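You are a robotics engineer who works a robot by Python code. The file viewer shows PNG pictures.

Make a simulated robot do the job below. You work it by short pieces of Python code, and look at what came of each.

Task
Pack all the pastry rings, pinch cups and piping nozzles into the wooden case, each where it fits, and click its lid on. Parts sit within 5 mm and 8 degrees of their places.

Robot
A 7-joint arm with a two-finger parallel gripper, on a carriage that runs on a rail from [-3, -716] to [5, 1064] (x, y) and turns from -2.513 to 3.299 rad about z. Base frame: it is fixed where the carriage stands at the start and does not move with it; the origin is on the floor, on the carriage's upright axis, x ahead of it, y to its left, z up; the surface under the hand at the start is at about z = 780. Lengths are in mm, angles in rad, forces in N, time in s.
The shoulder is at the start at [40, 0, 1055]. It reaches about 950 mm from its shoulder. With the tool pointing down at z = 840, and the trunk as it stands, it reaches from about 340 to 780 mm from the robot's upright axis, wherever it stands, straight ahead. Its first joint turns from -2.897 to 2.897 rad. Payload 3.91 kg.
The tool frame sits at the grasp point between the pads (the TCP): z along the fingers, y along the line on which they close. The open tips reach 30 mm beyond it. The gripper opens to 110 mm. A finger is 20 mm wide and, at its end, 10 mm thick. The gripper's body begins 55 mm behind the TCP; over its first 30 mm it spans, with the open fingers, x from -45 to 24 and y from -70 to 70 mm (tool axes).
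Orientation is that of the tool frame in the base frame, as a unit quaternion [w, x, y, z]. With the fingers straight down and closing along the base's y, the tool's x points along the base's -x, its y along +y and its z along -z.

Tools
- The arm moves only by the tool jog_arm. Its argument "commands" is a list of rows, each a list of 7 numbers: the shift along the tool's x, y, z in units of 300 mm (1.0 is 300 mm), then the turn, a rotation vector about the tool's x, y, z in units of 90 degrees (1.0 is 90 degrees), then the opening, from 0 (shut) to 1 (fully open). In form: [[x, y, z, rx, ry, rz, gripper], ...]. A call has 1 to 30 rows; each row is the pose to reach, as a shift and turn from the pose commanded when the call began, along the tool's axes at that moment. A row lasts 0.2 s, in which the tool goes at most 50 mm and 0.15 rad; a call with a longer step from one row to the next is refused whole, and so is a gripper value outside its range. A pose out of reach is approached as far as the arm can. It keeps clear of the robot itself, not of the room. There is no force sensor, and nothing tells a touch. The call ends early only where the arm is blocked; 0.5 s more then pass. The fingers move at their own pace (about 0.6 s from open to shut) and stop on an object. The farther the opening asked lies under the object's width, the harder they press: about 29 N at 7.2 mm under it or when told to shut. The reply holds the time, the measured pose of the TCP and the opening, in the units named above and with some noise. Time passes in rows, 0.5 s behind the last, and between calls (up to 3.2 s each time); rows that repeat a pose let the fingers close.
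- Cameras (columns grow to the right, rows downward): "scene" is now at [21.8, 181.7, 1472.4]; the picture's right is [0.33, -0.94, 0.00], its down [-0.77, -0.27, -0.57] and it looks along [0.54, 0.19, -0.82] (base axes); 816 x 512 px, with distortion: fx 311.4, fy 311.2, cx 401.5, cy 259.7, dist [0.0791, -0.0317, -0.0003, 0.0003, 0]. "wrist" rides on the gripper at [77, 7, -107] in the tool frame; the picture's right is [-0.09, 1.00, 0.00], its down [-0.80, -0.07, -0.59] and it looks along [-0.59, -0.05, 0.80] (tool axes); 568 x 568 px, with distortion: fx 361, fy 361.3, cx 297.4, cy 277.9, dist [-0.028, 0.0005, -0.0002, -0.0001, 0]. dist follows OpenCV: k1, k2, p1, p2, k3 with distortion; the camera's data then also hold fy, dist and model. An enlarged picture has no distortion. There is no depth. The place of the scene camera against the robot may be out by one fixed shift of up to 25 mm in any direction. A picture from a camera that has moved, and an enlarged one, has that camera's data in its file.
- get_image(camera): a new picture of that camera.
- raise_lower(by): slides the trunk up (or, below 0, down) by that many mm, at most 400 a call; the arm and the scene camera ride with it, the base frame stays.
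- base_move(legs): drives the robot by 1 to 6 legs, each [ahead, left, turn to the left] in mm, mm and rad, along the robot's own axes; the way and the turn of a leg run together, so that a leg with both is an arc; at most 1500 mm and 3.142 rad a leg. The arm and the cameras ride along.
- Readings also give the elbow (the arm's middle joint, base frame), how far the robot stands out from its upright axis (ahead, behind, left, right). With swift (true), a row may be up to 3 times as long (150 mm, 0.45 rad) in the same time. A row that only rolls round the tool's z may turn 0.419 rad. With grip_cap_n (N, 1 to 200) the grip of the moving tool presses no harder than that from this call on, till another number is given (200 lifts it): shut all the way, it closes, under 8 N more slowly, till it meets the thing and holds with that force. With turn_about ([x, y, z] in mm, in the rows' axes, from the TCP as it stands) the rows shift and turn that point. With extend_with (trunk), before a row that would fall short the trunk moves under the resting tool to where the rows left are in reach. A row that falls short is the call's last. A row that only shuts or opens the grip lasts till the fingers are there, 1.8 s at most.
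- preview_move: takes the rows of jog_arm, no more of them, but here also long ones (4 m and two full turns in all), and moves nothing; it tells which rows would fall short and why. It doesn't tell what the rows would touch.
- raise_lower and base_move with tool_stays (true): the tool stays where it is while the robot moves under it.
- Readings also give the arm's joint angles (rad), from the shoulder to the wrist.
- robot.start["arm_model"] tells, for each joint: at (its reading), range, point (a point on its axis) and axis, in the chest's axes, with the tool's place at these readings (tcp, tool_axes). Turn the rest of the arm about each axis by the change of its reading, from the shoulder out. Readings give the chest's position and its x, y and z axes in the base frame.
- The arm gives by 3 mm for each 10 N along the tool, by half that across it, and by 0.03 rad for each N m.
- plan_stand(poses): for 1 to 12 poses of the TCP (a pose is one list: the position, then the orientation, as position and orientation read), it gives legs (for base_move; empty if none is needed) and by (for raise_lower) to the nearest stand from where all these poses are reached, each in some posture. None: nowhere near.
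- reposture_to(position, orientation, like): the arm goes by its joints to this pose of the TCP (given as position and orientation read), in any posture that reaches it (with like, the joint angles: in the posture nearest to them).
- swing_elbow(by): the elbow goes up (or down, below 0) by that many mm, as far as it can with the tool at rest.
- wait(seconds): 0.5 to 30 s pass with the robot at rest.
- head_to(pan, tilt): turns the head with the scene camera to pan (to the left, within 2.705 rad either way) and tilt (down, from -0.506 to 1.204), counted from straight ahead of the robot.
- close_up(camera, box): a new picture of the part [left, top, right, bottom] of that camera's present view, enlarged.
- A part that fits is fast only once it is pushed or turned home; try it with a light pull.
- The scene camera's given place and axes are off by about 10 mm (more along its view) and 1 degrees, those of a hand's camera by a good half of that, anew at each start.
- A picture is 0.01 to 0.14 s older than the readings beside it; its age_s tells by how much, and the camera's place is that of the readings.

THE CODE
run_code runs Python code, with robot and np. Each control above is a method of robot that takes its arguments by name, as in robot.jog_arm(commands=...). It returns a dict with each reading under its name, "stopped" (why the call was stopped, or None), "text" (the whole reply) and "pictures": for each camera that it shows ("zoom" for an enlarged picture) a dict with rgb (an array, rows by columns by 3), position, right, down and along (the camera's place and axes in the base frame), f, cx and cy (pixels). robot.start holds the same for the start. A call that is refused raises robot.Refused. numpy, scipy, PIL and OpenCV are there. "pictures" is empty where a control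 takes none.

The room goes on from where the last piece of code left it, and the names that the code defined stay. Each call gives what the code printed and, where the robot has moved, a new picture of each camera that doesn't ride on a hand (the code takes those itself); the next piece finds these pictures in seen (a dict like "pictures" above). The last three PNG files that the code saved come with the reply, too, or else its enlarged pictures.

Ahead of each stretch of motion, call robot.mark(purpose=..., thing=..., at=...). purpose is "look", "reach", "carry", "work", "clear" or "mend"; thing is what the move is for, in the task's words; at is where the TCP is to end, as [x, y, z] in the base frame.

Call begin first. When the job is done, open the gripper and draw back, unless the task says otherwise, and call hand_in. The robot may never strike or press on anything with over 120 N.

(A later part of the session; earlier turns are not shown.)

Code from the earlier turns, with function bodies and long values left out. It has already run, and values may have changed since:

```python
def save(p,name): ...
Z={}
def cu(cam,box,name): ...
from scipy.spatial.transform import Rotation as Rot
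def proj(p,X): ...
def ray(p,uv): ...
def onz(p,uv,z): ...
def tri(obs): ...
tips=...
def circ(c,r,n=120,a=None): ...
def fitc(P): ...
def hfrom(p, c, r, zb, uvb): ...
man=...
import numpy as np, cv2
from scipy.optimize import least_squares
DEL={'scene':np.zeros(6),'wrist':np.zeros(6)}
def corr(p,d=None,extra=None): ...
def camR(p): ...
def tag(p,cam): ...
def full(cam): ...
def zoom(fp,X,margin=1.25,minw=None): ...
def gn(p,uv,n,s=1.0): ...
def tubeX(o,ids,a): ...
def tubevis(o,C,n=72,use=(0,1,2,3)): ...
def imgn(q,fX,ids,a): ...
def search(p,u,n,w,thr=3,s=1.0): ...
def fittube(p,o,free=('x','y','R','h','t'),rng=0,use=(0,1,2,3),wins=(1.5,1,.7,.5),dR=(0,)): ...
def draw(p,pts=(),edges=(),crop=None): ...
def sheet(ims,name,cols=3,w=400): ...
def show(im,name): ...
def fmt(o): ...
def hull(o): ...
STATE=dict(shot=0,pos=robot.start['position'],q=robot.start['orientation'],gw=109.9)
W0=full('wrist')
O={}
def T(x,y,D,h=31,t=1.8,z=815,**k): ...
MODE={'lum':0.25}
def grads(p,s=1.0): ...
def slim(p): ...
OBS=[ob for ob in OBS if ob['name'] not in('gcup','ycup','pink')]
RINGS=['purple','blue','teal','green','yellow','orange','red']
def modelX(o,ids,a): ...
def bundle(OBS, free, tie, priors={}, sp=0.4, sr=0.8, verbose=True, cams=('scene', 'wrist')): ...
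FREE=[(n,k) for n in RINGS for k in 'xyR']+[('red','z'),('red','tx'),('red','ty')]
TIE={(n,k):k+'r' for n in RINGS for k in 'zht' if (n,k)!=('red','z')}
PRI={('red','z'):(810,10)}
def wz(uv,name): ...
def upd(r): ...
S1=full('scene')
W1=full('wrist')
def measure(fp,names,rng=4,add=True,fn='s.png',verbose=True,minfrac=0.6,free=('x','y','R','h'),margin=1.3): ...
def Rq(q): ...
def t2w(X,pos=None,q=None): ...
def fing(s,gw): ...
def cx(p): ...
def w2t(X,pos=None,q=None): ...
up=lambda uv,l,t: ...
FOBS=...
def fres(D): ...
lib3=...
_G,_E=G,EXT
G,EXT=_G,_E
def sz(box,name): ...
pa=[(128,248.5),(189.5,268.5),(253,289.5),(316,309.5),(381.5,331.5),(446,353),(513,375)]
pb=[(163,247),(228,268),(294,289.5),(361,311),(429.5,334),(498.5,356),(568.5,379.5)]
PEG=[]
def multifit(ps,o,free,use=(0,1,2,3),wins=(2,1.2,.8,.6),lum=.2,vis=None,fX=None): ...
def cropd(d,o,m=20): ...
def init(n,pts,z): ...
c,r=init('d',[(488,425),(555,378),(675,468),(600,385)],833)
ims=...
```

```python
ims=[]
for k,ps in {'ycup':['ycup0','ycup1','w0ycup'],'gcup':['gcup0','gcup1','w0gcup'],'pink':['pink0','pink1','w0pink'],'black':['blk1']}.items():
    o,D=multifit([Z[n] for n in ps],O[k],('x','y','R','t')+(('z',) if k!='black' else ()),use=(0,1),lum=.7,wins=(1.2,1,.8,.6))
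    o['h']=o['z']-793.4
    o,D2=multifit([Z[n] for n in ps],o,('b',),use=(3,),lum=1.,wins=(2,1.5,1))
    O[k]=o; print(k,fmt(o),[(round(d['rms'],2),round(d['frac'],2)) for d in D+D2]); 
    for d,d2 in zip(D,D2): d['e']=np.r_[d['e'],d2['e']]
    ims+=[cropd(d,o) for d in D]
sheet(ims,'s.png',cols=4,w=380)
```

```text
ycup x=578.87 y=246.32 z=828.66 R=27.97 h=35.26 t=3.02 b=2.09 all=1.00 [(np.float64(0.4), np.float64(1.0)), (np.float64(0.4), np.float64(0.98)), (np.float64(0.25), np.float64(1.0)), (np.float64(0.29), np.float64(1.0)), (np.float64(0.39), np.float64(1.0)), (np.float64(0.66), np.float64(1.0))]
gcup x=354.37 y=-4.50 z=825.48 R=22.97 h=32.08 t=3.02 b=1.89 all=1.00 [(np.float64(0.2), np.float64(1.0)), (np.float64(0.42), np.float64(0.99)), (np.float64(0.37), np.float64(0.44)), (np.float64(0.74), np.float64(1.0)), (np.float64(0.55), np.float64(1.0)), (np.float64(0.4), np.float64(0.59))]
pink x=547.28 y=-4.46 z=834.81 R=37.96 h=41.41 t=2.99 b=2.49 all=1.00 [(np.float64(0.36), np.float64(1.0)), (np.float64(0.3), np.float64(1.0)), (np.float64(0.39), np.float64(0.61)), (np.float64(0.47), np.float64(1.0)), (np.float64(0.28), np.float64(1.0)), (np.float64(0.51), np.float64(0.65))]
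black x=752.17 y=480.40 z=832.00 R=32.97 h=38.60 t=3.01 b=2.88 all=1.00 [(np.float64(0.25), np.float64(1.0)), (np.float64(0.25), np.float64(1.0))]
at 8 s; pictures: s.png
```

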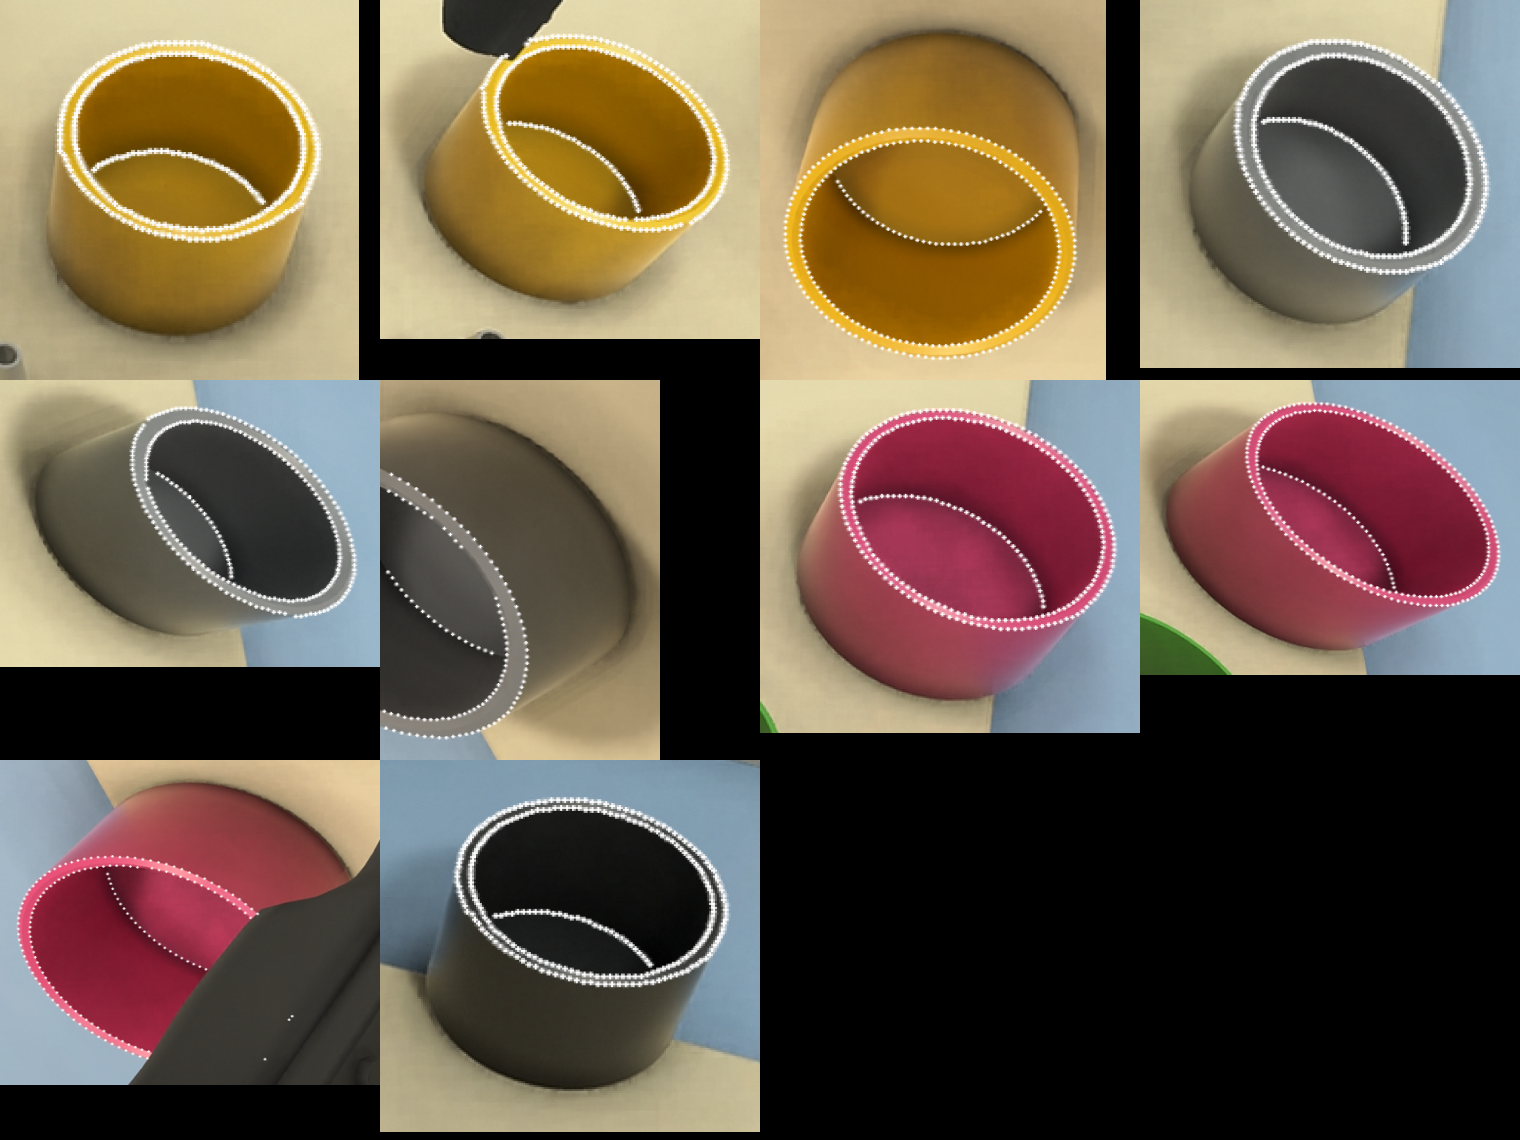

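```python
mlib=r'''
RD=np.diag([-1.,1,-1])
def Ry(yaw): return Rot.from_rotvec([0,0,np.radians(yaw)]).as_matrix()@RD
def curve(pts,rad):
    pts=[np.array(p,float) for p in pts]; out=[pts[0]]
    for i in range(1,len(pts)-1):
        a,b,c=pts[i-1],pts[i],pts[i+1]; la,lc=np.linalg.norm(a-b),np.linalg.norm(c-b); r=rad[i-1] if np.ndim(rad) else rad
        r1,r2=(r if np.ndim(r) else (r,r))
        ra=min(r1,la*(1 if i==1 else .5)); rc=min(r2,lc*(1 if i==len(pts)-2 else .5))
        p0=b+(a-b)/la*ra; p2=b+(c-b)/lc*rc
        out+=list(np.linspace(out[-1],p0,60)[1:])
        t=np.linspace(0,1,60)[1:,None]; out+=list((1-t)**2*p0+2*t*(1-t)*b+t*t*p2)
    out+=list(np.linspace(out[-1],pts[-1],60)[1:]); P=np.array(out)
    s=np.r_[0,np.cumsum(np.linalg.norm(np.diff(P,axis=0),axis=1))]; k=np.r_[True,np.diff(s)>1e-6]
    return P[k],s[k]
def plan(pts,R=None,g=None,g0=None,rad=40,vmax=235,acc=520,dec=330,slow0=(0,0),slow1=(0,0),rwin=(0,1),gwin=(0,1)):
    P,s=curve([CMD['p']]+list(pts),rad); L=s[-1]; R=CMD['R'] if R is None else R
    rv=Rot.from_matrix(CMD['R'].T@R).as_rotvec(); ang=np.linalg.norm(rv)
    S=np.linspace(0,L,1500); win=lambda w:(w[0]*L,w[1]*L) if w[1]<=1 and w[1]>0 else (w[0],L+w[1])
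    def ramp(S,w):
        a,b=win(w); u=np.clip((S-a)/max(b-a,1e-6),0,1); return .5*u+.5*u*u*(3-2*u)
    v=np.full(len(S),float(vmax))
    if slow0[0]: v[S<slow0[0]]=slow0[1]
    if slow1[0]: v[S>L-slow1[0]]=np.minimum(v[S>L-slow1[0]],slow1[1])
    v=np.minimum(v,0.68/(np.gradient(ramp(S,rwin),S)*ang+1e-9)); ds=S[1]; v[0]=v[-1]=4
    for i in range(1,len(S)): v[i]=min(v[i],np.sqrt(v[i-1]**2+2*acc*ds))
    for i in range(len(S)-2,-1,-1): v[i]=min(v[i],np.sqrt(v[i+1]**2+2*dec*ds))
    t=np.r_[0,np.cumsum(2*ds/(v[1:]+v[:-1]))]; n=max(1,int(np.ceil(t[-1]/.2-.05))); sk=np.interp(np.arange(1,n+1)*t[-1]/n,t,S)
    ga=CMD['g'] if g0 is None else g0; g=ga if g is None else g; out=[]
    if g0 is not None: out.append((CMD['p'].copy(),CMD['R'].copy(),g0))
    for x in sk:
        out.append((np.array([np.interp(x,s,P[:,i]) for i in range(3)]),CMD['R']@Rot.from_rotvec(rv*ramp(x,rwin)).as_matrix(),ga+(g-ga)*ramp(x,gwin)))
    return out
def rows(path):
    return [[float(v) for v in np.r_[CMD['R'].T@(p-CMD['p'])/300,Rot.from_matrix(CMD['R'].T@R).as_rotvec()/(np.pi/2),np.clip(g/110,0,1)]] for p,R,g in path]
def prev(path):
    r=robot.preview_move(commands=rows(path)[:30]); return r['text']
def run(path,**kw):
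    while path:
        part,path=path[:30],path[30:]
        r=upd(robot.jog_arm(commands=rows(part),**kw)); CMD.update(p=part[-1][0].copy(),R=part[-1][1].copy(),g=part[-1][2])
        e=STATE['pos']-CMD['p']; er=Rot.from_matrix(Rq(STATE['q'])@CMD['R'].T).as_rotvec()*1000
        print('   rows',len(part),'err',e,'rot',er); STATE['err']=e
        if r['stopped']: print(r['text']); raise RuntimeError('stopped')
    return r
def go(*a,**k): return run(plan(*a,**k))
def clearance(name,yaw,op,xy=None,zt=800):
    o=O[name]; c=np.array([o['x'],o['y']]) if xy is None else np.array(xy[:2]); R=Ry(yaw)[:2,:2]; best=(1e9,'')
    for k,b in O.items():
        if k==name or k in('W1','W2') or k.startswith('P') or b['z']<zt: continue
        d=np.abs(R.T@(np.array([b['x'],b['y']])-c)); dx=max(d[0]-10,0); dy=max(d[1]-op/2-12,op/2-d[1],0)
        best=min(best,(round(np.hypot(dx,dy)-b['R'],1),k))
    return best
'''
exec(mlib)
CMD=dict(p=np.array(STATE['pos']),R=Rq(STATE['q']),g=110.)
for k,(x,y) in {'L1':(532,455.3),'L2':(453.9,317.9),'L3':(305,154.7)}.items(): O[k]=T(x,y,30,h=44,z=837.2,t=1.)
for k,(x,y) in {'S1':(630.7,500.8),'S2':(510.9,267.5),'S3':(397.8,219.2),'S4':(364.8,89.3)}.items(): O[k]=T(x,y,19,h=31,z=824.4,t=1.)
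for k in RINGS+['pink','black','ycup','gcup','L1','L2','L3','S1','S2','S3','S4']:
    print(k,[(y,)+tuple(map(str,clearance(k,y,min(110,2*O[k]['R']+16)))) for y in (-90,-45,0,45)])
o=O['purple']; path=plan([[o['x'],o['y'],960],[o['x'],o['y'],900]],R=Ry(0),g=60,rad=80)
print(len(path),prev(path))
print(prev([(np.array([o['x'],o['y'],839.]),Ry(0),60),(np.array([445,735,850.]),Ry(0),60),(np.array([752,480,850.]),Ry(0),60),(np.array([752,480,920.]),Ry(0),60),(np.array([305,155,826.]),Ry(0),60),(np.array([354,-4,846.]),Ry(0),60),(np.array([547,-4,846.]),Ry(0),60)]))
```

```text
purple [(-90, '49.8', 'L2'), (-45, '38.3', 'teal'), (0, '38.4', 'teal'), (45, '42.1', 'L2')]
blue [(-90, '16.9', 'S3'), (-45, '21.9', 'S2'), (0, '28.2', 'S2'), (45, '22.6', 'S3')]
teal [(-90, '45.6', 'L1'), (-45, '39.6', 'purple'), (0, '39.8', 'purple'), (45, '49.3', 'L1')]
green [(-90, '16.2', 'S4'), (-45, '37.6', 'gcup'), (0, '47.3', 'blue'), (45, '26.9', 'S4')]
yellow [(-90, '70.4', 'ycup'), (-45, '66.1', 'pink'), (0, '36.3', 'ycup'), (45, '32.2', 'ycup')]
orange [(-90, '38.1', 'L2'), (-45, '30.9', 'L2'), (0, '5.7', 'L1'), (45, '21.3', 'L1')]
red [(-90, '99.1', 'yellow'), (-45, '119.6', 'pink'), (0, '91.4', 'yellow'), (45, '76.1', 'yellow')]
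pink [(-90, '41.1', 'green'), (-45, '65.9', 'yellow'), (0, '56.2', 'green'), (45, '30.4', 'green')]
black [(-90, '59.8', 'S1'), (-45, '82.7', 'S1'), (0, '103.9', 'S1'), (45, '68.1', 'S1')]
ycup [(-90, '13.4', 'S2'), (-45, '43.6', 'S2'), (0, '31.1', 'orange'), (45, '18.1', 'S2')]
gcup [(-90, '43.9', 'green'), (-45, '37.6', 'green'), (0, '41.3', 'S4'), (45, '56.2', 'S4')]
L1 [(-90, '27.9', 'orange'), (-45, '18.3', 'orange'), (0, '4.0', 'orange'), (45, '6.1', 'orange')]
L2 [(-90, '29.6', 'orange'), (-45, '28.4', 'orange'), (0, '40.0', 'S2'), (45, '31.4', 'S2')]
L3 [(-90, '51.2', 'S4'), (-45, '67.4', 'S3'), (0, '48.8', 'S4'), (45, '44.0', 'S4')]
S1 [(-90, '59.6', 'black'), (-45, '62.5', 'L1'), (0, '74.8', 'orange'), (45, '60.8', 'black')]
S2 [(-90, '12.1', 'ycup'), (-45, '21.5', 'blue'), (0, '22.5', 'blue'), (45, '12.7', 'ycup')]
S3 [(-90, '16.2', 'blue'), (-45, '27.9', 'blue'), (0, '34.7', 'blue'), (45, '17.1', 'blue')]
S4 [(-90, '15.3', 'green'), (-45, '25.5', 'green'), (0, '34.0', 'green'), (45, '16.4', 'green')]
9 every row is in reach
every row is in reach
at 8 s; pictures: scene
```

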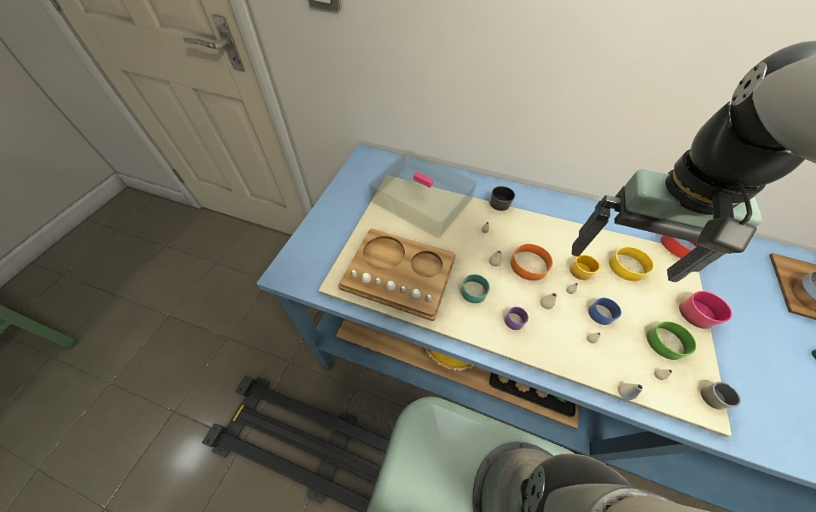

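```python
o=O['purple']
robot.mark(purpose='reach',thing='purple pastry ring',at=[o['x'],o['y'],839.4])
go([[o['x'],o['y'],960],[o['x'],o['y'],880]],R=Ry(0),g=60,rad=80)
W=full('wrist'); show(W['rgb'],'w.png')
m=measure(W,['purple','teal'],add=False)
print(w2t(W['P0']))
```

```text
t 9.8 pos [381.9, 385.7, 880.8] q [0.002, 0.001, 1.0, 0.001] gw 60.3 stopped None j [0.014, 0.344, 0.14, 2.391, -0.113, 0.408, 0.222]
   rows 9 err [1.47 1.21 0.8 ] rot [ 2. -4. -2.]
purple x=379.91 y=385.38 z=824.42 R=21.99 h=31.10 t=2.07 d [-0.51  0.89] 0.41 1.0 8.63
teal x=423.65 y=489.78 z=824.42 R=32.03 h=31.27 t=2.07 d [-0.33  1.56] 0.28 0.91 5.85
[  77.69    6.76 -106.4 ]
at 10 s; pictures: scene, w.png, s.png
```

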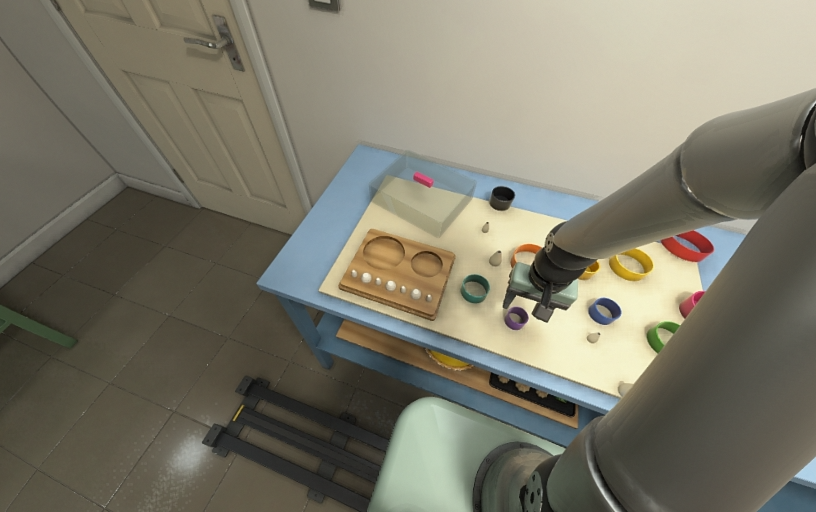

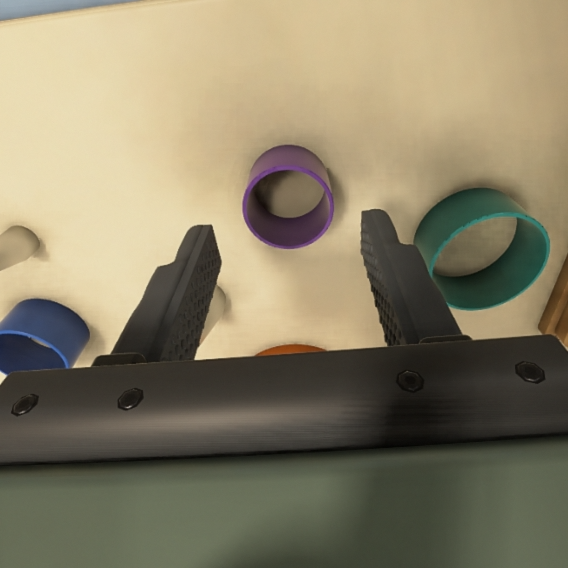

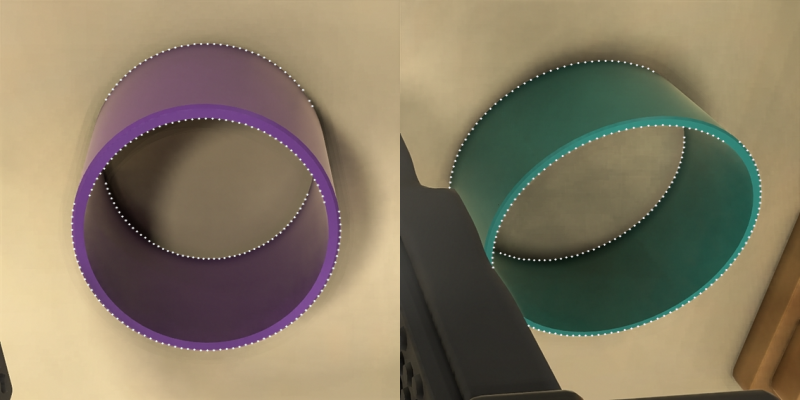

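```python
OBS+=[m['purple'][1],m['teal'][1]]
for n in('W1','W2'):
    o,D=multifit([Z[k] for k in ({'W1':['a','case1'],'W2':['a','case1','w0c']}[n])],O[n],('x','y'),use=(1,3),lum=1.,wins=(.8,.6))
    for d in D: d['name']=n; OBS.append(d)
FREE+=[(n,k) for n in('W1','W2') for k in 'xyR']; G.update(zc=814.3,hc=11.5)
for n in('W1','W2'): TIE[(n,'z')]='zc'; TIE[(n,'h')]='hc'
PRI[('red','R')]=(51.85,.1)
bundle(OBS,FREE,TIE,PRI)
MR=Rq(W1['q']).T@W1['R0']; MP=(W1['P0']-W1['piv'])@Rq(W1['q'])
print(MP,(W0['P0']-W0['piv'])@Rq(W0['q']))
def tcp(p,ext=False):
    R=p['R0']@MR.T; pos=p['P0']-R@MP
    e=EXT.get((p['cam'],p['shot']))
    if ext and e is not None:
        E=Rot.from_rotvec(e[3:]/1000).as_matrix(); pos=p['piv']+E@(pos-p['piv'])+e[:3]; R=E@R
    return pos,R
def rerr(R,R0=None): return Rot.from_matrix(R@(CMD['R'] if R0 is None else R0).T).as_rotvec()*1000
pos,R=tcp(W,True); print(pos,pos-CMD['p'],rerr(R))
print(rerr(tcp(W0)[1],RD),rerr(tcp(W1)[1],RD))
```

```text
scene [-16.14  11.99  -7.58   0.82  10.24 -14.21] [0.72 0.7  0.77 0.9  0.99 1.29]
wrist [ 3.   -2.65  2.19  2.26  1.1  11.07] [0.22 0.19 0.36 0.86 1.12 1.29]
{'hc': (np.float64(11.45), np.float64(0.15)), 'hr': (np.float64(31.06), np.float64(0.08)), 'tr': (np.float64(2.06), np.float64(0.04)), 'zc': (np.float64(815.13), np.float64(0.69)), 'zr': (np.float64(825.01), np.float64(0.59))}
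W1 x=444.45 y=735.12 z=815.13 R=54.49 h=11.45 t=0.00 all=1.00 sd [0.76 0.62 0.11]
W2 x=448.89 y=619.20 z=815.13 R=40.51 h=11.45 t=0.00 all=1.00 sd [0.62 0.49 0.08]
blue x=468.87 y=200.63 z=825.01 R=26.82 h=31.06 t=2.06 sd [0.5  0.39 0.05]
green x=445.29 y=71.00 z=825.01 R=36.82 h=31.06 t=2.06 sd [0.61 0.51 0.06]
orange x=551.67 y=371.04 z=825.01 R=46.83 h=31.06 t=2.06 sd [0.52 0.4  0.07]
purple x=379.91 y=384.86 z=825.01 R=21.90 h=31.06 t=2.06 sd [0.37 0.29 0.04]
red x=759.77 y=-2.32 z=819.61 R=51.82 h=31.06 t=2.06 tx=76.82 ty=170.52 sd [2.33 0.94 0.1  2.08 3.73 3.32]
teal x=423.34 y=488.55 z=825.01 R=31.85 h=31.06 t=2.06 sd [0.45 0.35 0.05]
yellow x=632.49 y=138.91 z=825.01 R=41.79 h=31.06 t=2.06 sd [0.72 0.58 0.07]
('scene', 0) [ 0.02  0.12 -0.06  0.11  0.03  0.07] rms [0.22 0.21 0.27 0.47 0.24 0.46 0.24 0.35 0.28]
('scene', 1) [-0.04 -0.12  0.06 -0.07 -0.07 -0.03] rms [0.32 0.27 0.21 0.31 0.39 0.28 0.37 0.22]
('wrist', 0) [-0.24 -0.02  0.24 -0.25  0.51  0.64] rms [0.26 0.29 0.29 0.32 0.28 0.35 0.28]
('wrist', 1) [-0.16  0.57  0.07  0.71 -0.43  0.14] rms [0.27 0.32 0.33 0.29 0.4  0.29]
('wrist', 2) [ 0.42 -0.55 -0.33 -0.54 -0.05 -0.64] rms [0.47 0.34]
[  75.9     7.15 -107.35] [  76.6     7.05 -105.95]
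[380.74 385.03 879.64] [ 0.31  0.54 -0.36] [ 2.88 -5.86 -1.06]
[ 0.97 -3.14 -1.89] [ 0. -2. -2.]
at 10 s; pictures: none, as the robot has not moved
```

```python
ZB=G['zr']-31
def look(save_=True):
    global W,BIAS
    W=full('wrist'); pos,R=tcp(W); BIAS=pos-CMD['p']; print('   tcp',pos,'bias',BIAS,'rot',rerr(R),'read-cam',STATE['pos']-pos)
    if save_: show(W['rgb'],'w.png')
    return pos,R
BIAS=pos-CMD['p']
o=O['purple']; tg=np.array([o['x'],o['y'],o['z']+15])
go([tg-BIAS],R=Ry(0))
look(); m=measure(W,['purple'],add=False)
```

```text
t 10.9 pos [378.7, 385.0, 840.8] q [0.002, 0.001, 1.0, 0.001] gw 60.3 stopped None j [-0.021, 0.454, 0.099, 2.402, -0.147, 0.29, 0.251]
   rows 3 err [-0.9   0.69  0.43] rot [ 2. -4. -2.]
   tcp [377.63 384.26 840.02] bias [-1.97 -0.06 -0.35] rot [ 2.28 -5.16 -3.13] read-cam [1.07 0.74 0.78]
purple x=378.15 y=384.77 z=825.01 R=21.68 h=30.71 t=2.06 d [-1.75 -0.09] 0.47 0.99 8.82
at 11 s; pictures: scene, w.png, s.png
```

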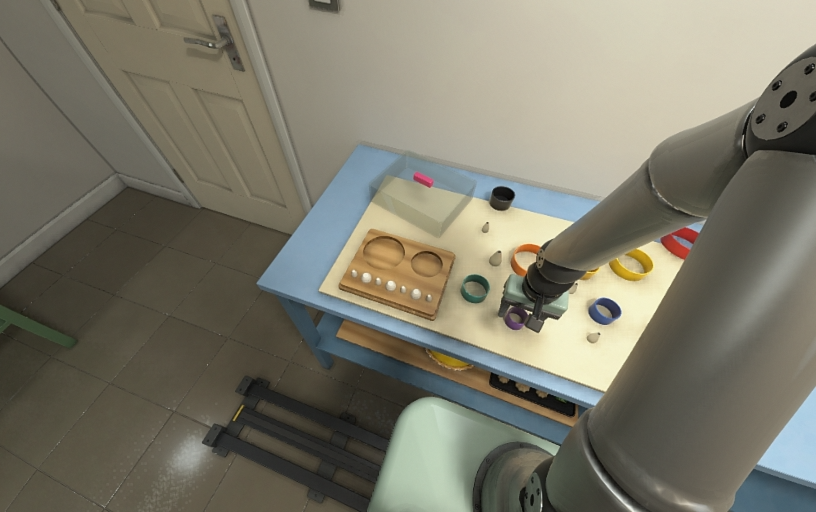

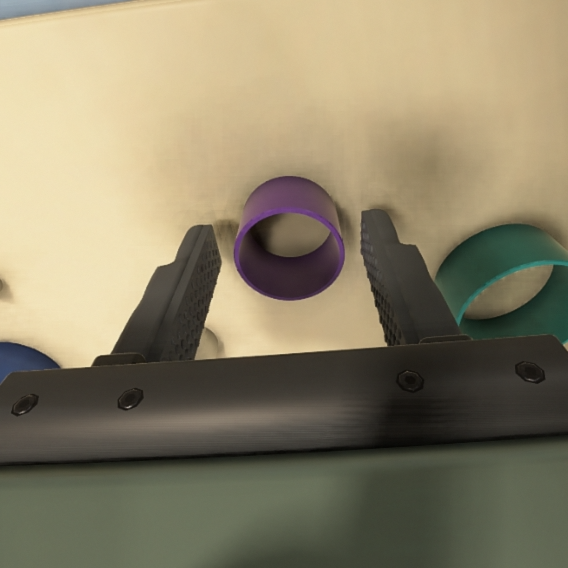

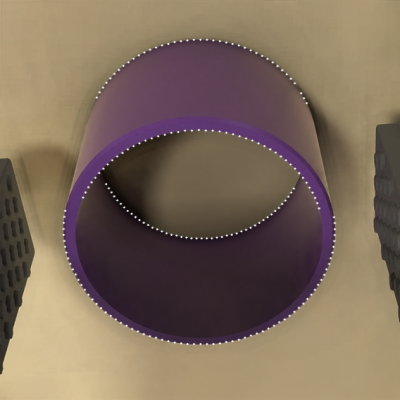

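```python
lib4=r'''
def addmask(p,body=True,pad=1.0):
    if p['cam']!='wrist': return p
    q=corr(p); pos,R=tcp(p); H,Wd=p['rgb'].shape[:2]; M=np.zeros((H,Wd),'uint8'); h=p['gw']/2; B=[]
    for s in(-1,1):
        B.append([[x,s*y,z] for x in(-10-pad,10+pad) for y in(h-pad*.5,h+11+pad) for z in(-8,30+pad)])
        B.append([[x,s*y,z] for x in(-11-pad,11+pad) for y in(h-pad*.5,h+19+pad) for z in(-55,-3)])
    B.append([[x,y,z] for x in(-10,20) for y in(-62,62) for z in(-53,-62)]); B.append([[x,y,z] for x in(-45,0) for y in(-70,70) for z in(-53,-85)])
    for b in B:
        u=proj(q,np.array(b,float)@R.T+pos); cv2.fillConvexPoly(M,cv2.convexHull(np.clip(u,-20000,20000).astype(np.int32)),1)
    p['mask']=M>0; return p
def occl(p,o):
    # hide what lies behind the held tube's wall
    q=corr(p); M=p['mask'].astype('uint8'); a=np.linspace(0,2*np.pi,49)
    U=[proj(q,tubeX(dict(o,R=o['R']+.6,t=o['t']+1.2,b=0),np.full(49,i),a)) for i in range(4)]
    for i in range(48): cv2.fillConvexPoly(M,cv2.convexHull(np.array([u[j] for u in U for j in(i,i+1)]).astype(np.int32)),1)
    if 'b' in o or o.get('solid'): cv2.fillConvexPoly(M,cv2.convexHull(U[2].astype(np.int32)),1)
    p['mask']=M>0
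def wfit(o,free=('x','y','z'),use=(0,1,2,3),lum=.2,rng=3,hide=None,fp=None,wins=(1.5,1,.6,.4)):
    fp=W if fp is None else fp
    p=addmask(zoom(fp,hull(o),1.25)); MODE['lum']=lum
    if hide is not None: occl(p,hide)
    if rng: o,ob=fittube(p,o,free=('x','y'),rng=rng,use=use,wins=(1,))
    o,ob=fittube(p,o,free=free,use=use,wins=wins); slim(p); MODE['lum']=.2
    ob['im']=draw(p,edges=[ob['e']])
    return o,ob
def check(path,held=None,drop=0,skip=(),sub=4):
    # least horizontal gap, at overlapping heights, of the held part and fingers to other things
    P=[(CMD['p'],CMD['R'],CMD['g'])]+list(path); best={}
    for (a,Ra,ga),(b,Rb,gb) in zip(P[:-1],P[1:]):
        for t in np.linspace(0,1,sub+1)[1:]:
            p=a+(b-a)*t; g=max(ga+(gb-ga)*t,2*O[held]['R'] if held else 0); R=(Ra if t<.5 else Rb)[:2,:2]
            for k,o in O.items():
                if k==held or k in skip or k in('W1','W2'): continue
                c=np.array([o['x'],o['y']])-p[:2]; d=np.abs(R.T@c)
                gf=np.hypot(max(d[0]-10,0),max(d[1]-g/2-12,g/2-d[1],0))-o['R']; vz=p[2]-30-o['z']; e=np.hypot(max(gf,0),max(vz,0)) if max(gf,vz)>0 else max(gf,vz)
                if held:
                    gh=np.linalg.norm(c)-o['R']-O[held]['R']; vz=p[2]-drop-o['z']; e=min(e,np.hypot(max(gh,0),max(vz,0)) if max(gh,vz)>0 else max(gh,vz))
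                best[k]=min(best.get(k,1e9),e)
    s=sorted(best.items(),key=lambda kv:kv[1])[:3]; print('   gaps',[(k,round(float(v),1)) for k,v in s]); return s[0][1]
'''
exec(lib4)
for i,X in enumerate(PEG): O['P%d'%(i+1)]=T(X[0]-.9,X[1],16 if i%2==0 else 28,h=17.5,z=832.5,t=1.)
for k in ['pink','black','ycup','gcup','L1','L2','L3','S1','S2','S3','S4']: O[k]['z']+=.6; O[k]['x']-=.7; O[k]['y']+=.6
BIAS=np.array([0.,0.3,0.])
FLOOR=G['zc']-G['hc']; print(FLOOR)
w1=np.array([O['W1']['x'],O['W1']['y']])
robot.mark(purpose='carry',thing='purple pastry ring',at=[w1[0],w1[1],FLOOR+46])
c=CMD['p']
path=plan([[c[0],c[1],915],[w1[0],w1[1],915],[w1[0],w1[1],875]],g0=38,rad=[(45,60),(60,40)])
if check(path,'purple',46)>8: run(path)
pos,R=look()
h=dict(O['purple'],x=pos[0],y=pos[1],z=pos[2]-15,tx=0.,ty=0.)
h,ob=wfit(h,free=('x','y','z','tx','ty')); print('held',fmt(h),ob['rms'],ob['frac'],(np.array([h['x'],h['y'],h['z']])-pos)@R)
t,ob2=wfit(O['W1'],use=(1,3),lum=1.,hide=h); print('well',fmt(t),ob2['rms'],ob2['frac'])
sheet([ob['im'],ob2['im']],'s.png',cols=2,w=568)
```

```text
803.6801934387545
   gaps [('teal', 41.4), ('P6', 49.0), ('P7', 49.3)]
t 14.2 pos [443.9, 735.9, 876.2] q [0.0, 0.001, 1.0, 0.0] gw 44.1 stopped None j [-0.644, 0.737, 0.175, 1.642, -0.164, 0.778, 0.892]
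   rows 13 err [-0.55  0.78  1.2 ] rot [-0.  0. -2.]
   tcp [444.22 734.89 875.28] bias [-0.23 -0.23  0.28] rot [-0.87 -0.34 -2.18] read-cam [-0.32  1.01  0.92]
held x=445.31 y=734.90 z=859.91 R=21.90 h=31.06 t=2.06 tx=-1.96 ty=6.22 0.38308165465508676 0.8932038834951457 [-1.09  0.02 15.37]
well x=445.23 y=735.27 z=814.91 R=54.49 h=11.45 t=0.00 all=1.00 0.5704258315277728 0.5309278350515464
at 14 s; pictures: scene, w.png, s.png
```

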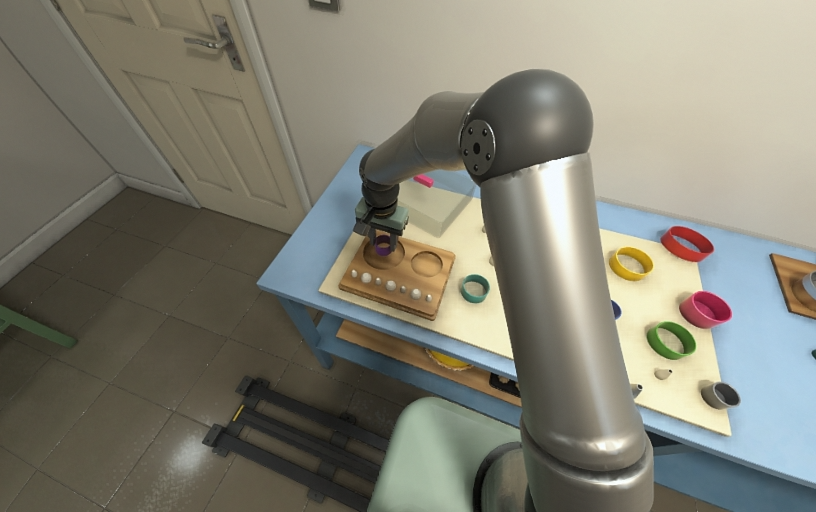

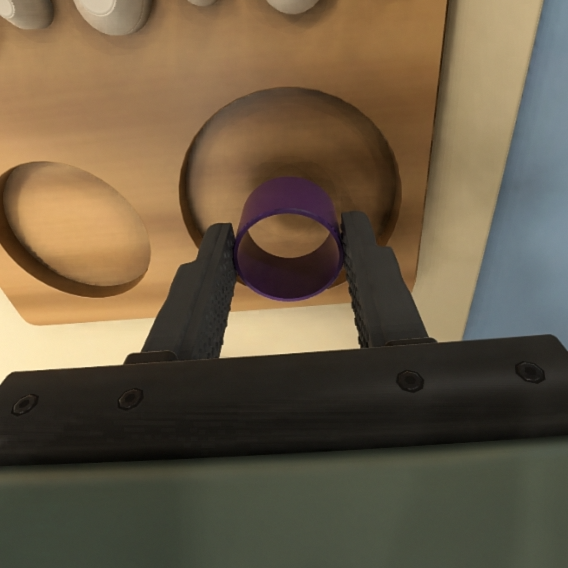

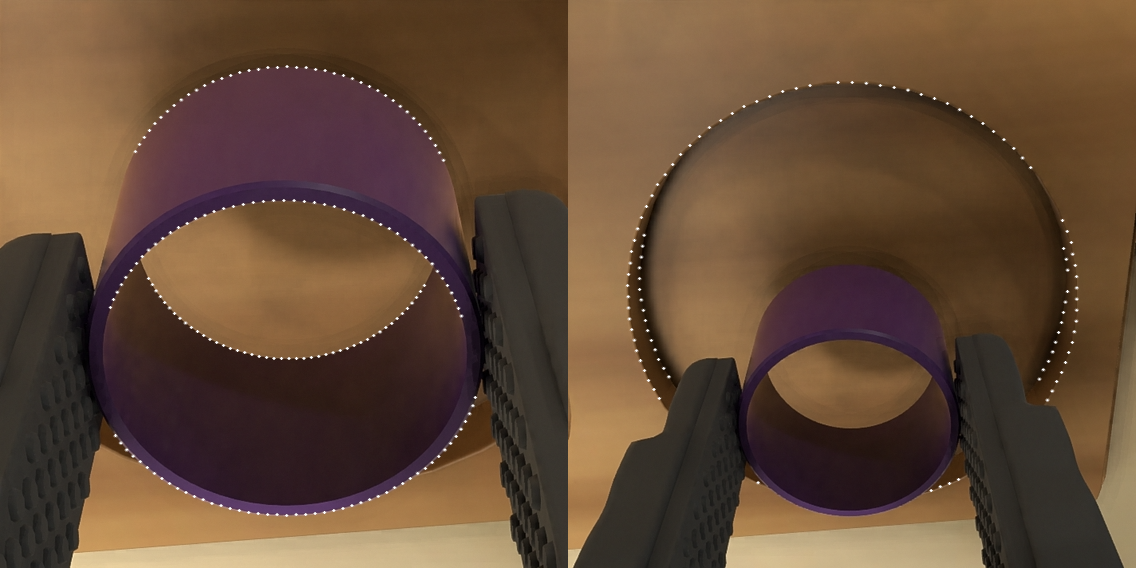

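```python
def setdown(name,d,slow=(12,45)):
    c=CMD['p']; pts=[c+d] if np.hypot(d[0],d[1])<0.8 else [c+[d[0],d[1],-3],c+d]
    go(pts,rad=2,slow1=slow)
def reach(name,thing,rel,prevname,yaw=0,grip_z=None,zt=905,op=None,rel_op=None,stop_above=0,up=30,R=None):
    o=O[name]; op=min(110,2*o['R']+16) if op is None else op
    tg=np.array([o['x'],o['y'],o['z']+15 if grip_z is None else grip_z])-BIAS0
    robot.mark(purpose='reach',thing=thing,at=[float(v) for v in tg])
    c=CMD['p']; tg[2]+=stop_above
    path=plan([[c[0],c[1],zt],[tg[0],tg[1],zt],tg],R=Ry(yaw) if R is None else R,g0=rel,g=op,rad=[(max(zt-c[2]-up,5),60),(60,max(zt-tg[2]-up+stop_above,5))],rwin=(up+5,-up-15),gwin=(up+10,-up-40),slow0=(10,90),slow1=(15,90))
    g=check(path,skip=(name,)+tuple(prevname))
    if g<4: raise RuntimeError('gap')
    run(path)
BIAS0=np.array([0.,0.,0.])
d=np.array([t['x']-h['x'],t['y']-h['y'],(t['z']-t['h'])-(h['z']-31)+.1]); print(d)
setdown('purple',d)
pos,R=look(False); h2,ob=wfit(dict(h,z=h['z']+d[2]),free=('x','y','z','tx','ty')); print('held',fmt(h2),(np.array([h2['x'],h2['y'],h2['z']])-pos)@R)
O['purple'].update(x=w1[0],y=w1[1],z=FLOOR+31)
reach('blue','blue pastry ring',58,['purple'])
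pos,R=look(); m,ob=wfit(O['blue']); print(fmt(m),(np.array([m['x'],m['y'],m['z']])-pos)@R)
S=full('scene'); m=measure(S,['purple'],add=False,free=('x','y'))
```

```text
[ -0.08   0.37 -25.35]
t 15.2 pos [443.0, 736.3, 851.5] q [-0.001, 0.001, 1.0, 0.0] gw 44.1 stopped None j [-0.653, 0.78, 0.166, 1.642, -0.171, 0.735, 0.899]
   rows 3 err [-1.37  0.8   1.85] rot [-0.  2. -2.]
   tcp [442.91 735.38 850.93] bias [-1.45 -0.12  1.28] rot [-0.65  1.56 -2.66] read-cam [0.09 0.92 0.57]
held x=444.05 y=735.38 z=835.56 R=21.90 h=31.06 t=2.06 tx=-1.75 ty=8.58 [-1.16  0.01 15.38]
   gaps [('S2', 28.0), ('L2', 36.9), ('green', 47.1)]
t 19.6 pos [468.1, 203.9, 839.4] q [-0.001, -0.002, 1.0, 0.0] gw 69.2 stopped None j [0.407, 0.611, 0.096, 2.044, -0.119, 0.494, -0.225]
   rows 18 err [-0.77  3.27 -0.61] rot [0. 2. 4.]
   tcp [468.23 201.33 838.67] bias [-0.64  0.71 -1.34] rot [-1.25 -0.23  0.2 ] read-cam [-0.13  2.57  0.73]
x=468.37 y=200.04 z=823.88 R=26.82 h=31.06 t=2.06 [-0.14 -1.28 14.8 ]
purple x=444.62 y=735.72 z=834.68 R=21.90 h=31.06 t=2.06 d [0.17 0.6 ] 0.33 0.98 2.32
at 20 s; pictures: scene, w.png, s.png
```

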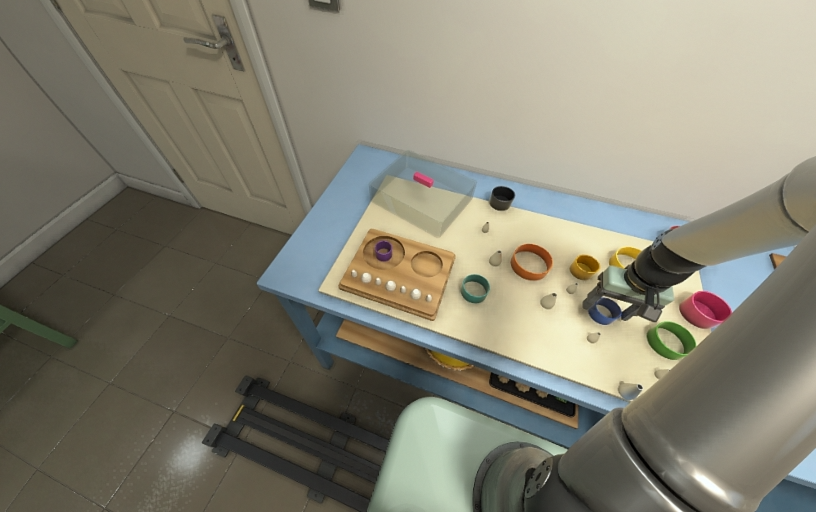

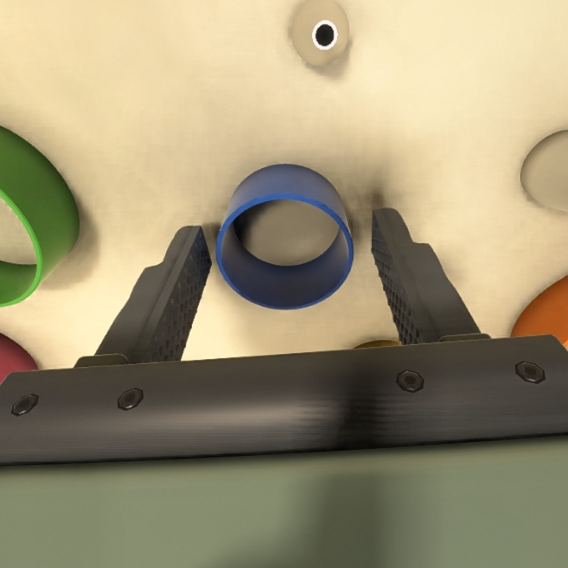

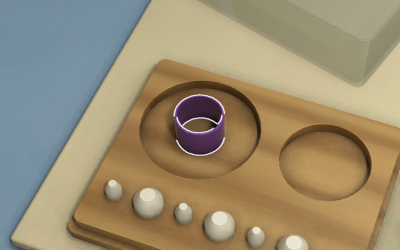

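```python
def intool(o,ob):
    pos,R=tcp(ob['p']); return (np.array([o['x'],o['y'],o['z']])-pos)@R,R
def carry(name,thing,xy,zh,zend,zt=915,yaw=0,sq=6,drop=46,up=25,R=None,mingap=5):
    robot.mark(purpose='carry',thing=thing,at=[float(xy[0]),float(xy[1]),float(zend)])
    c=CMD['p']
    path=plan([[c[0],c[1],zt],[xy[0],xy[1],zt],[xy[0],xy[1],zh]],R=Ry(yaw) if R is None else R,g0=max(0,2*O[name]['R']-sq),rad=[(max(zt-c[2]-up,5),60),(70,max(zt-zh-2,3))],rwin=(up+5,-25),slow0=(8,90))
    if check(path,name,drop)<mingap: raise RuntimeError('gap')
    run(path)
def hover(name,targets,zoff=15,lum=.2,use=(0,1,2,3)):
    pos,R=look()
    h=dict(O[name],x=pos[0],y=pos[1],z=pos[2]-zoff,tx=0.,ty=0.)
    h,ob=wfit(h,free=('x','y','z','tx','ty'),lum=lum,use=use); ht,Rt=intool(h,ob); print('held',fmt(h),round(ob['rms'],2),round(ob['frac'],2),ht)
    ims=[ob['im']]; out={}
    for k in targets:
        kw=dict(use=(1,3),lum=1.) if k in('W1','W2') else dict(use=(0,1),lum=.7) if 'b' in O[k] else dict(use=(0,1,2))
        t,ob2=wfit(O[k],hide=h,rng=2,**kw); tt,Rt=intool(t,ob2); out[k]=Rt@(tt-ht); ims.append(ob2['im'])
        print(k,fmt(t),round(ob2['rms'],2),round(ob2['frac'],2),'rel',out[k])
    sheet(ims,'s.png',cols=len(ims),w=500)
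    return h,out
carry('blue','blue pastry ring',w1,892,FLOOR+46)
h,rel=hover('blue',['W1','purple'])
```

```text
gaps [('purple', 11.3), ('S2', 29.6), ('L2', 31.2)]
t 23.7 pos [443.5, 737.4, 893.4] q [0.0, -0.002, 1.0, 0.0] gw 53.8 stopped None j [-0.63, 0.712, 0.197, 1.635, -0.178, 0.813, 0.901]
   rows 17 err [-0.95  2.28  1.4 ] rot [ 0. -0.  4.]
   tcp [442.93 736.77 891.21] bias [-1.52  1.64 -0.79] rot [-0.39 -2.1   0.76] read-cam [0.57 0.63 2.19]
held x=443.09 y=736.75 z=877.30 R=26.82 h=31.06 t=2.06 tx=1.93 ty=-3.12 0.65 0.83 [-0.13 -0.01 13.91]
W1 x=443.71 y=735.82 z=814.15 R=54.49 h=11.45 t=0.00 all=1.00 0.51 0.45 rel [  0.61  -0.93 -63.15]
purple x=443.63 y=736.08 z=833.80 R=21.90 h=31.06 t=2.06 0.24 0.61 rel [  0.54  -0.67 -43.5 ]
at 24 s; pictures: scene, w.png, s.png
```

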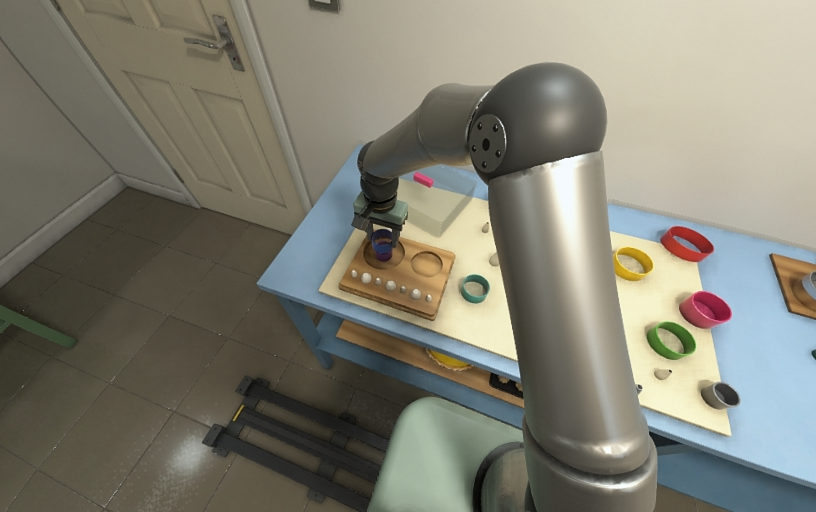

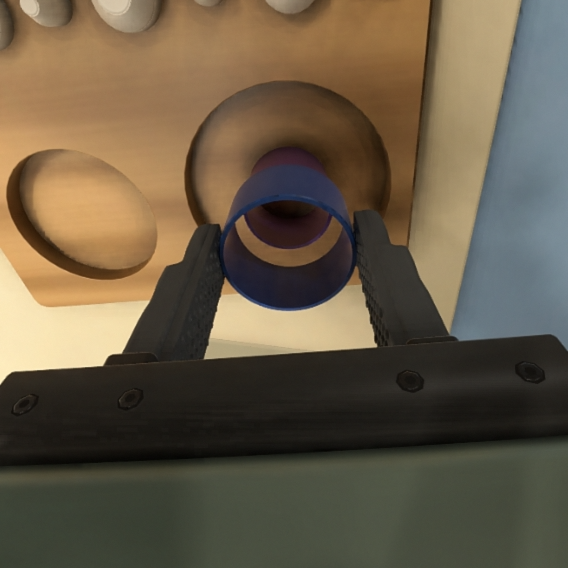

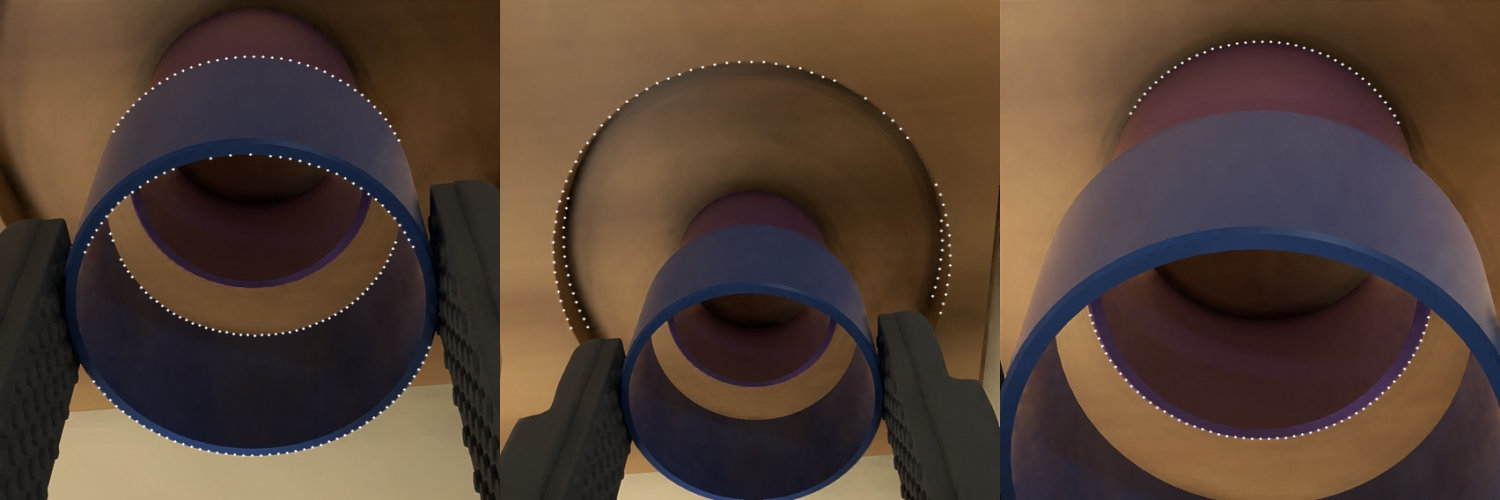

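```python
def seat(name,h,d,**kw):
    setdown(name,d)
    pos,R=look(False); h2,ob=wfit(dict(h,x=h['x']+d[0],y=h['y']+d[1],z=h['z']+d[2]),free=('x','y','z','tx','ty'),**kw); ht=intool(h2,ob)[0]; print('seated',fmt(h2),round(ob['frac'],2),ht)
    return h2,ht
def atgrip(name,**kw):
    pos,R=look(); m,ob=wfit(O[name],**kw); print('at',name,intool(m,ob)[0],round(ob['rms'],2),round(ob['frac'],2)); return m,ob
def scheck(names,use=(0,1),lum=.2):
    S=full('scene'); p=zoom(S,np.r_[hull(O['W1']),hull(O['W2']),[[340,800,850],[340,570,810]]],1.0); E=[]
    for k in names:
        o,D=multifit([p],dict(O[k],all=True),('x','y'),use=use,wins=(1.2,.8,.6),lum=1.); w=O['W1' if k in RINGS else 'W2']
        print('  scene',k,np.array([o['x']-w['x'],o['y']-w['y']]),round(D[0]['rms'],2),round(D[0]['frac'],2))
    show(p['rgb'],'c.png'); return p
d=np.r_[(rel['W1'][:2]+rel['purple'][:2])/2,rel['purple'][2]+.2]
h2,ht=seat('blue',h,d)
assert abs(ht[2]-14.4)<1.5
O['blue'].update(x=w1[0],y=w1[1],z=FLOOR+31)
reach('teal','teal pastry ring',68,['purple','blue'],zt=895)
atgrip('teal'); scheck(['purple','blue'])
```

```text
t 25.0 pos [443.6, 735.6, 850.2] q [-0.001, -0.002, 1.0, -0.001] gw 53.8 stopped None j [-0.623, 0.785, 0.206, 1.641, -0.216, 0.738, 0.927]
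   rows 4 err [-1.42  1.28  1.5 ] rot [-2.  2.  4.]
   tcp [443.41 736.36 849.29] bias [-1.61  2.03  0.59] rot [ 0.56 -1.92  0.58] read-cam [ 0.19 -0.76  0.91]
seated x=443.51 y=736.35 z=835.69 R=26.82 h=31.06 t=2.06 tx=4.49 ty=1.22 0.64 [-0.07 -0.01 13.6 ]
   gaps [('P6', 62.2), ('P7', 63.6), ('P4', 66.7)]
t 27.8 pos [423.0, 490.8, 840.1] q [-0.002, -0.001, 1.0, 0.001] gw 79.3 stopped None j [-0.216, 0.548, 0.164, 2.183, -0.201, 0.428, 0.536]
   rows 11 err [-0.34  2.25  0.09] rot [2. 4. 2.]
   tcp [423.79 489.74 839.36] bias [ 0.46  1.19 -0.66] rot [-0.16  3.87  1.4 ] read-cam [-0.79  1.06  0.74]
at teal [-0.03 -0.77 16.09] 0.51 0.99
  scene purple [0.17 0.51] 0.38 1.0
  scene blue [0.81 0.25] 0.51 1.0
at 28 s; pictures: scene, w.png, c.png
```

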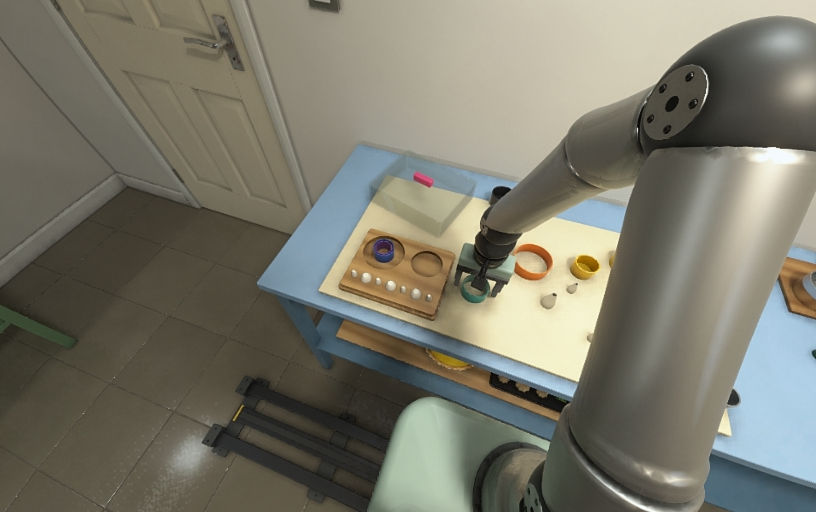

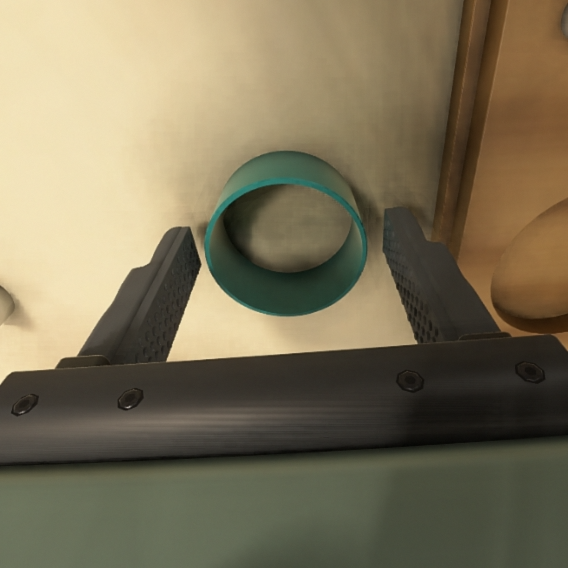

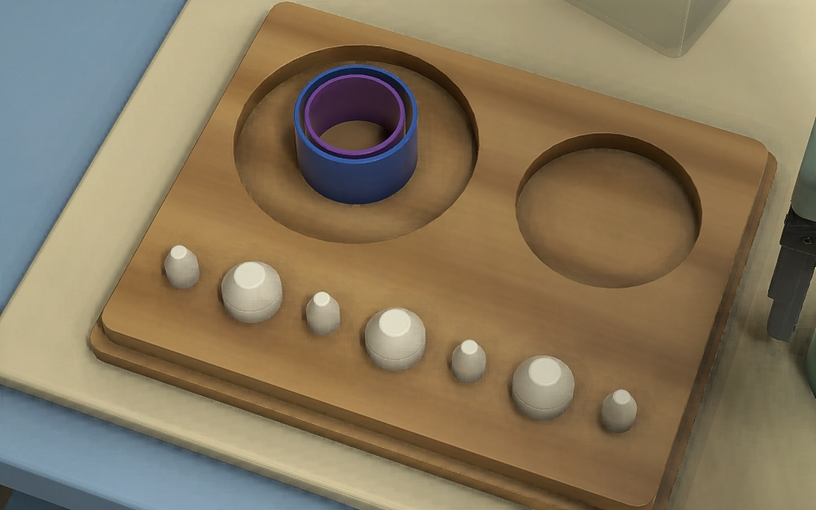

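```python
BIAS0=np.array([-0.6,1.1,0.])
w1c=w1-BIAS0[:2]
carry('teal','teal pastry ring',w1c,892,FLOOR+46,zt=910)
h,rel=hover('teal',['W1','blue'])
```

```text
gaps [('purple', 11.3), ('blue', 11.3), ('P6', 47.7)]
t 30.6 pos [444.2, 735.8, 892.6] q [-0.002, -0.001, 1.0, 0.001] gw 62.9 stopped None j [-0.609, 0.714, 0.223, 1.634, -0.194, 0.819, 0.908]
   rows 11 err [-0.85  1.78  0.6 ] rot [2. 4. 2.]
   tcp [445.32 734.54 892.53] bias [0.28 0.51 0.53] rot [1.81 2.73 2.51] read-cam [-1.12  1.26  0.07]
held x=445.22 y=734.53 z=877.17 R=31.85 h=31.06 t=2.06 tx=3.42 ty=0.59 0.5 0.87 [ 0.06 -0.04 15.36]
W1 x=445.19 y=735.29 z=814.97 R=54.49 h=11.45 t=0.00 all=1.00 0.56 0.55 rel [ -0.04   0.76 -62.2 ]
blue x=445.52 y=735.21 z=834.93 R=26.82 h=31.06 t=2.06 0.24 0.65 rel [  0.3    0.68 -42.25]
at 31 s; pictures: scene, w.png, s.png
```

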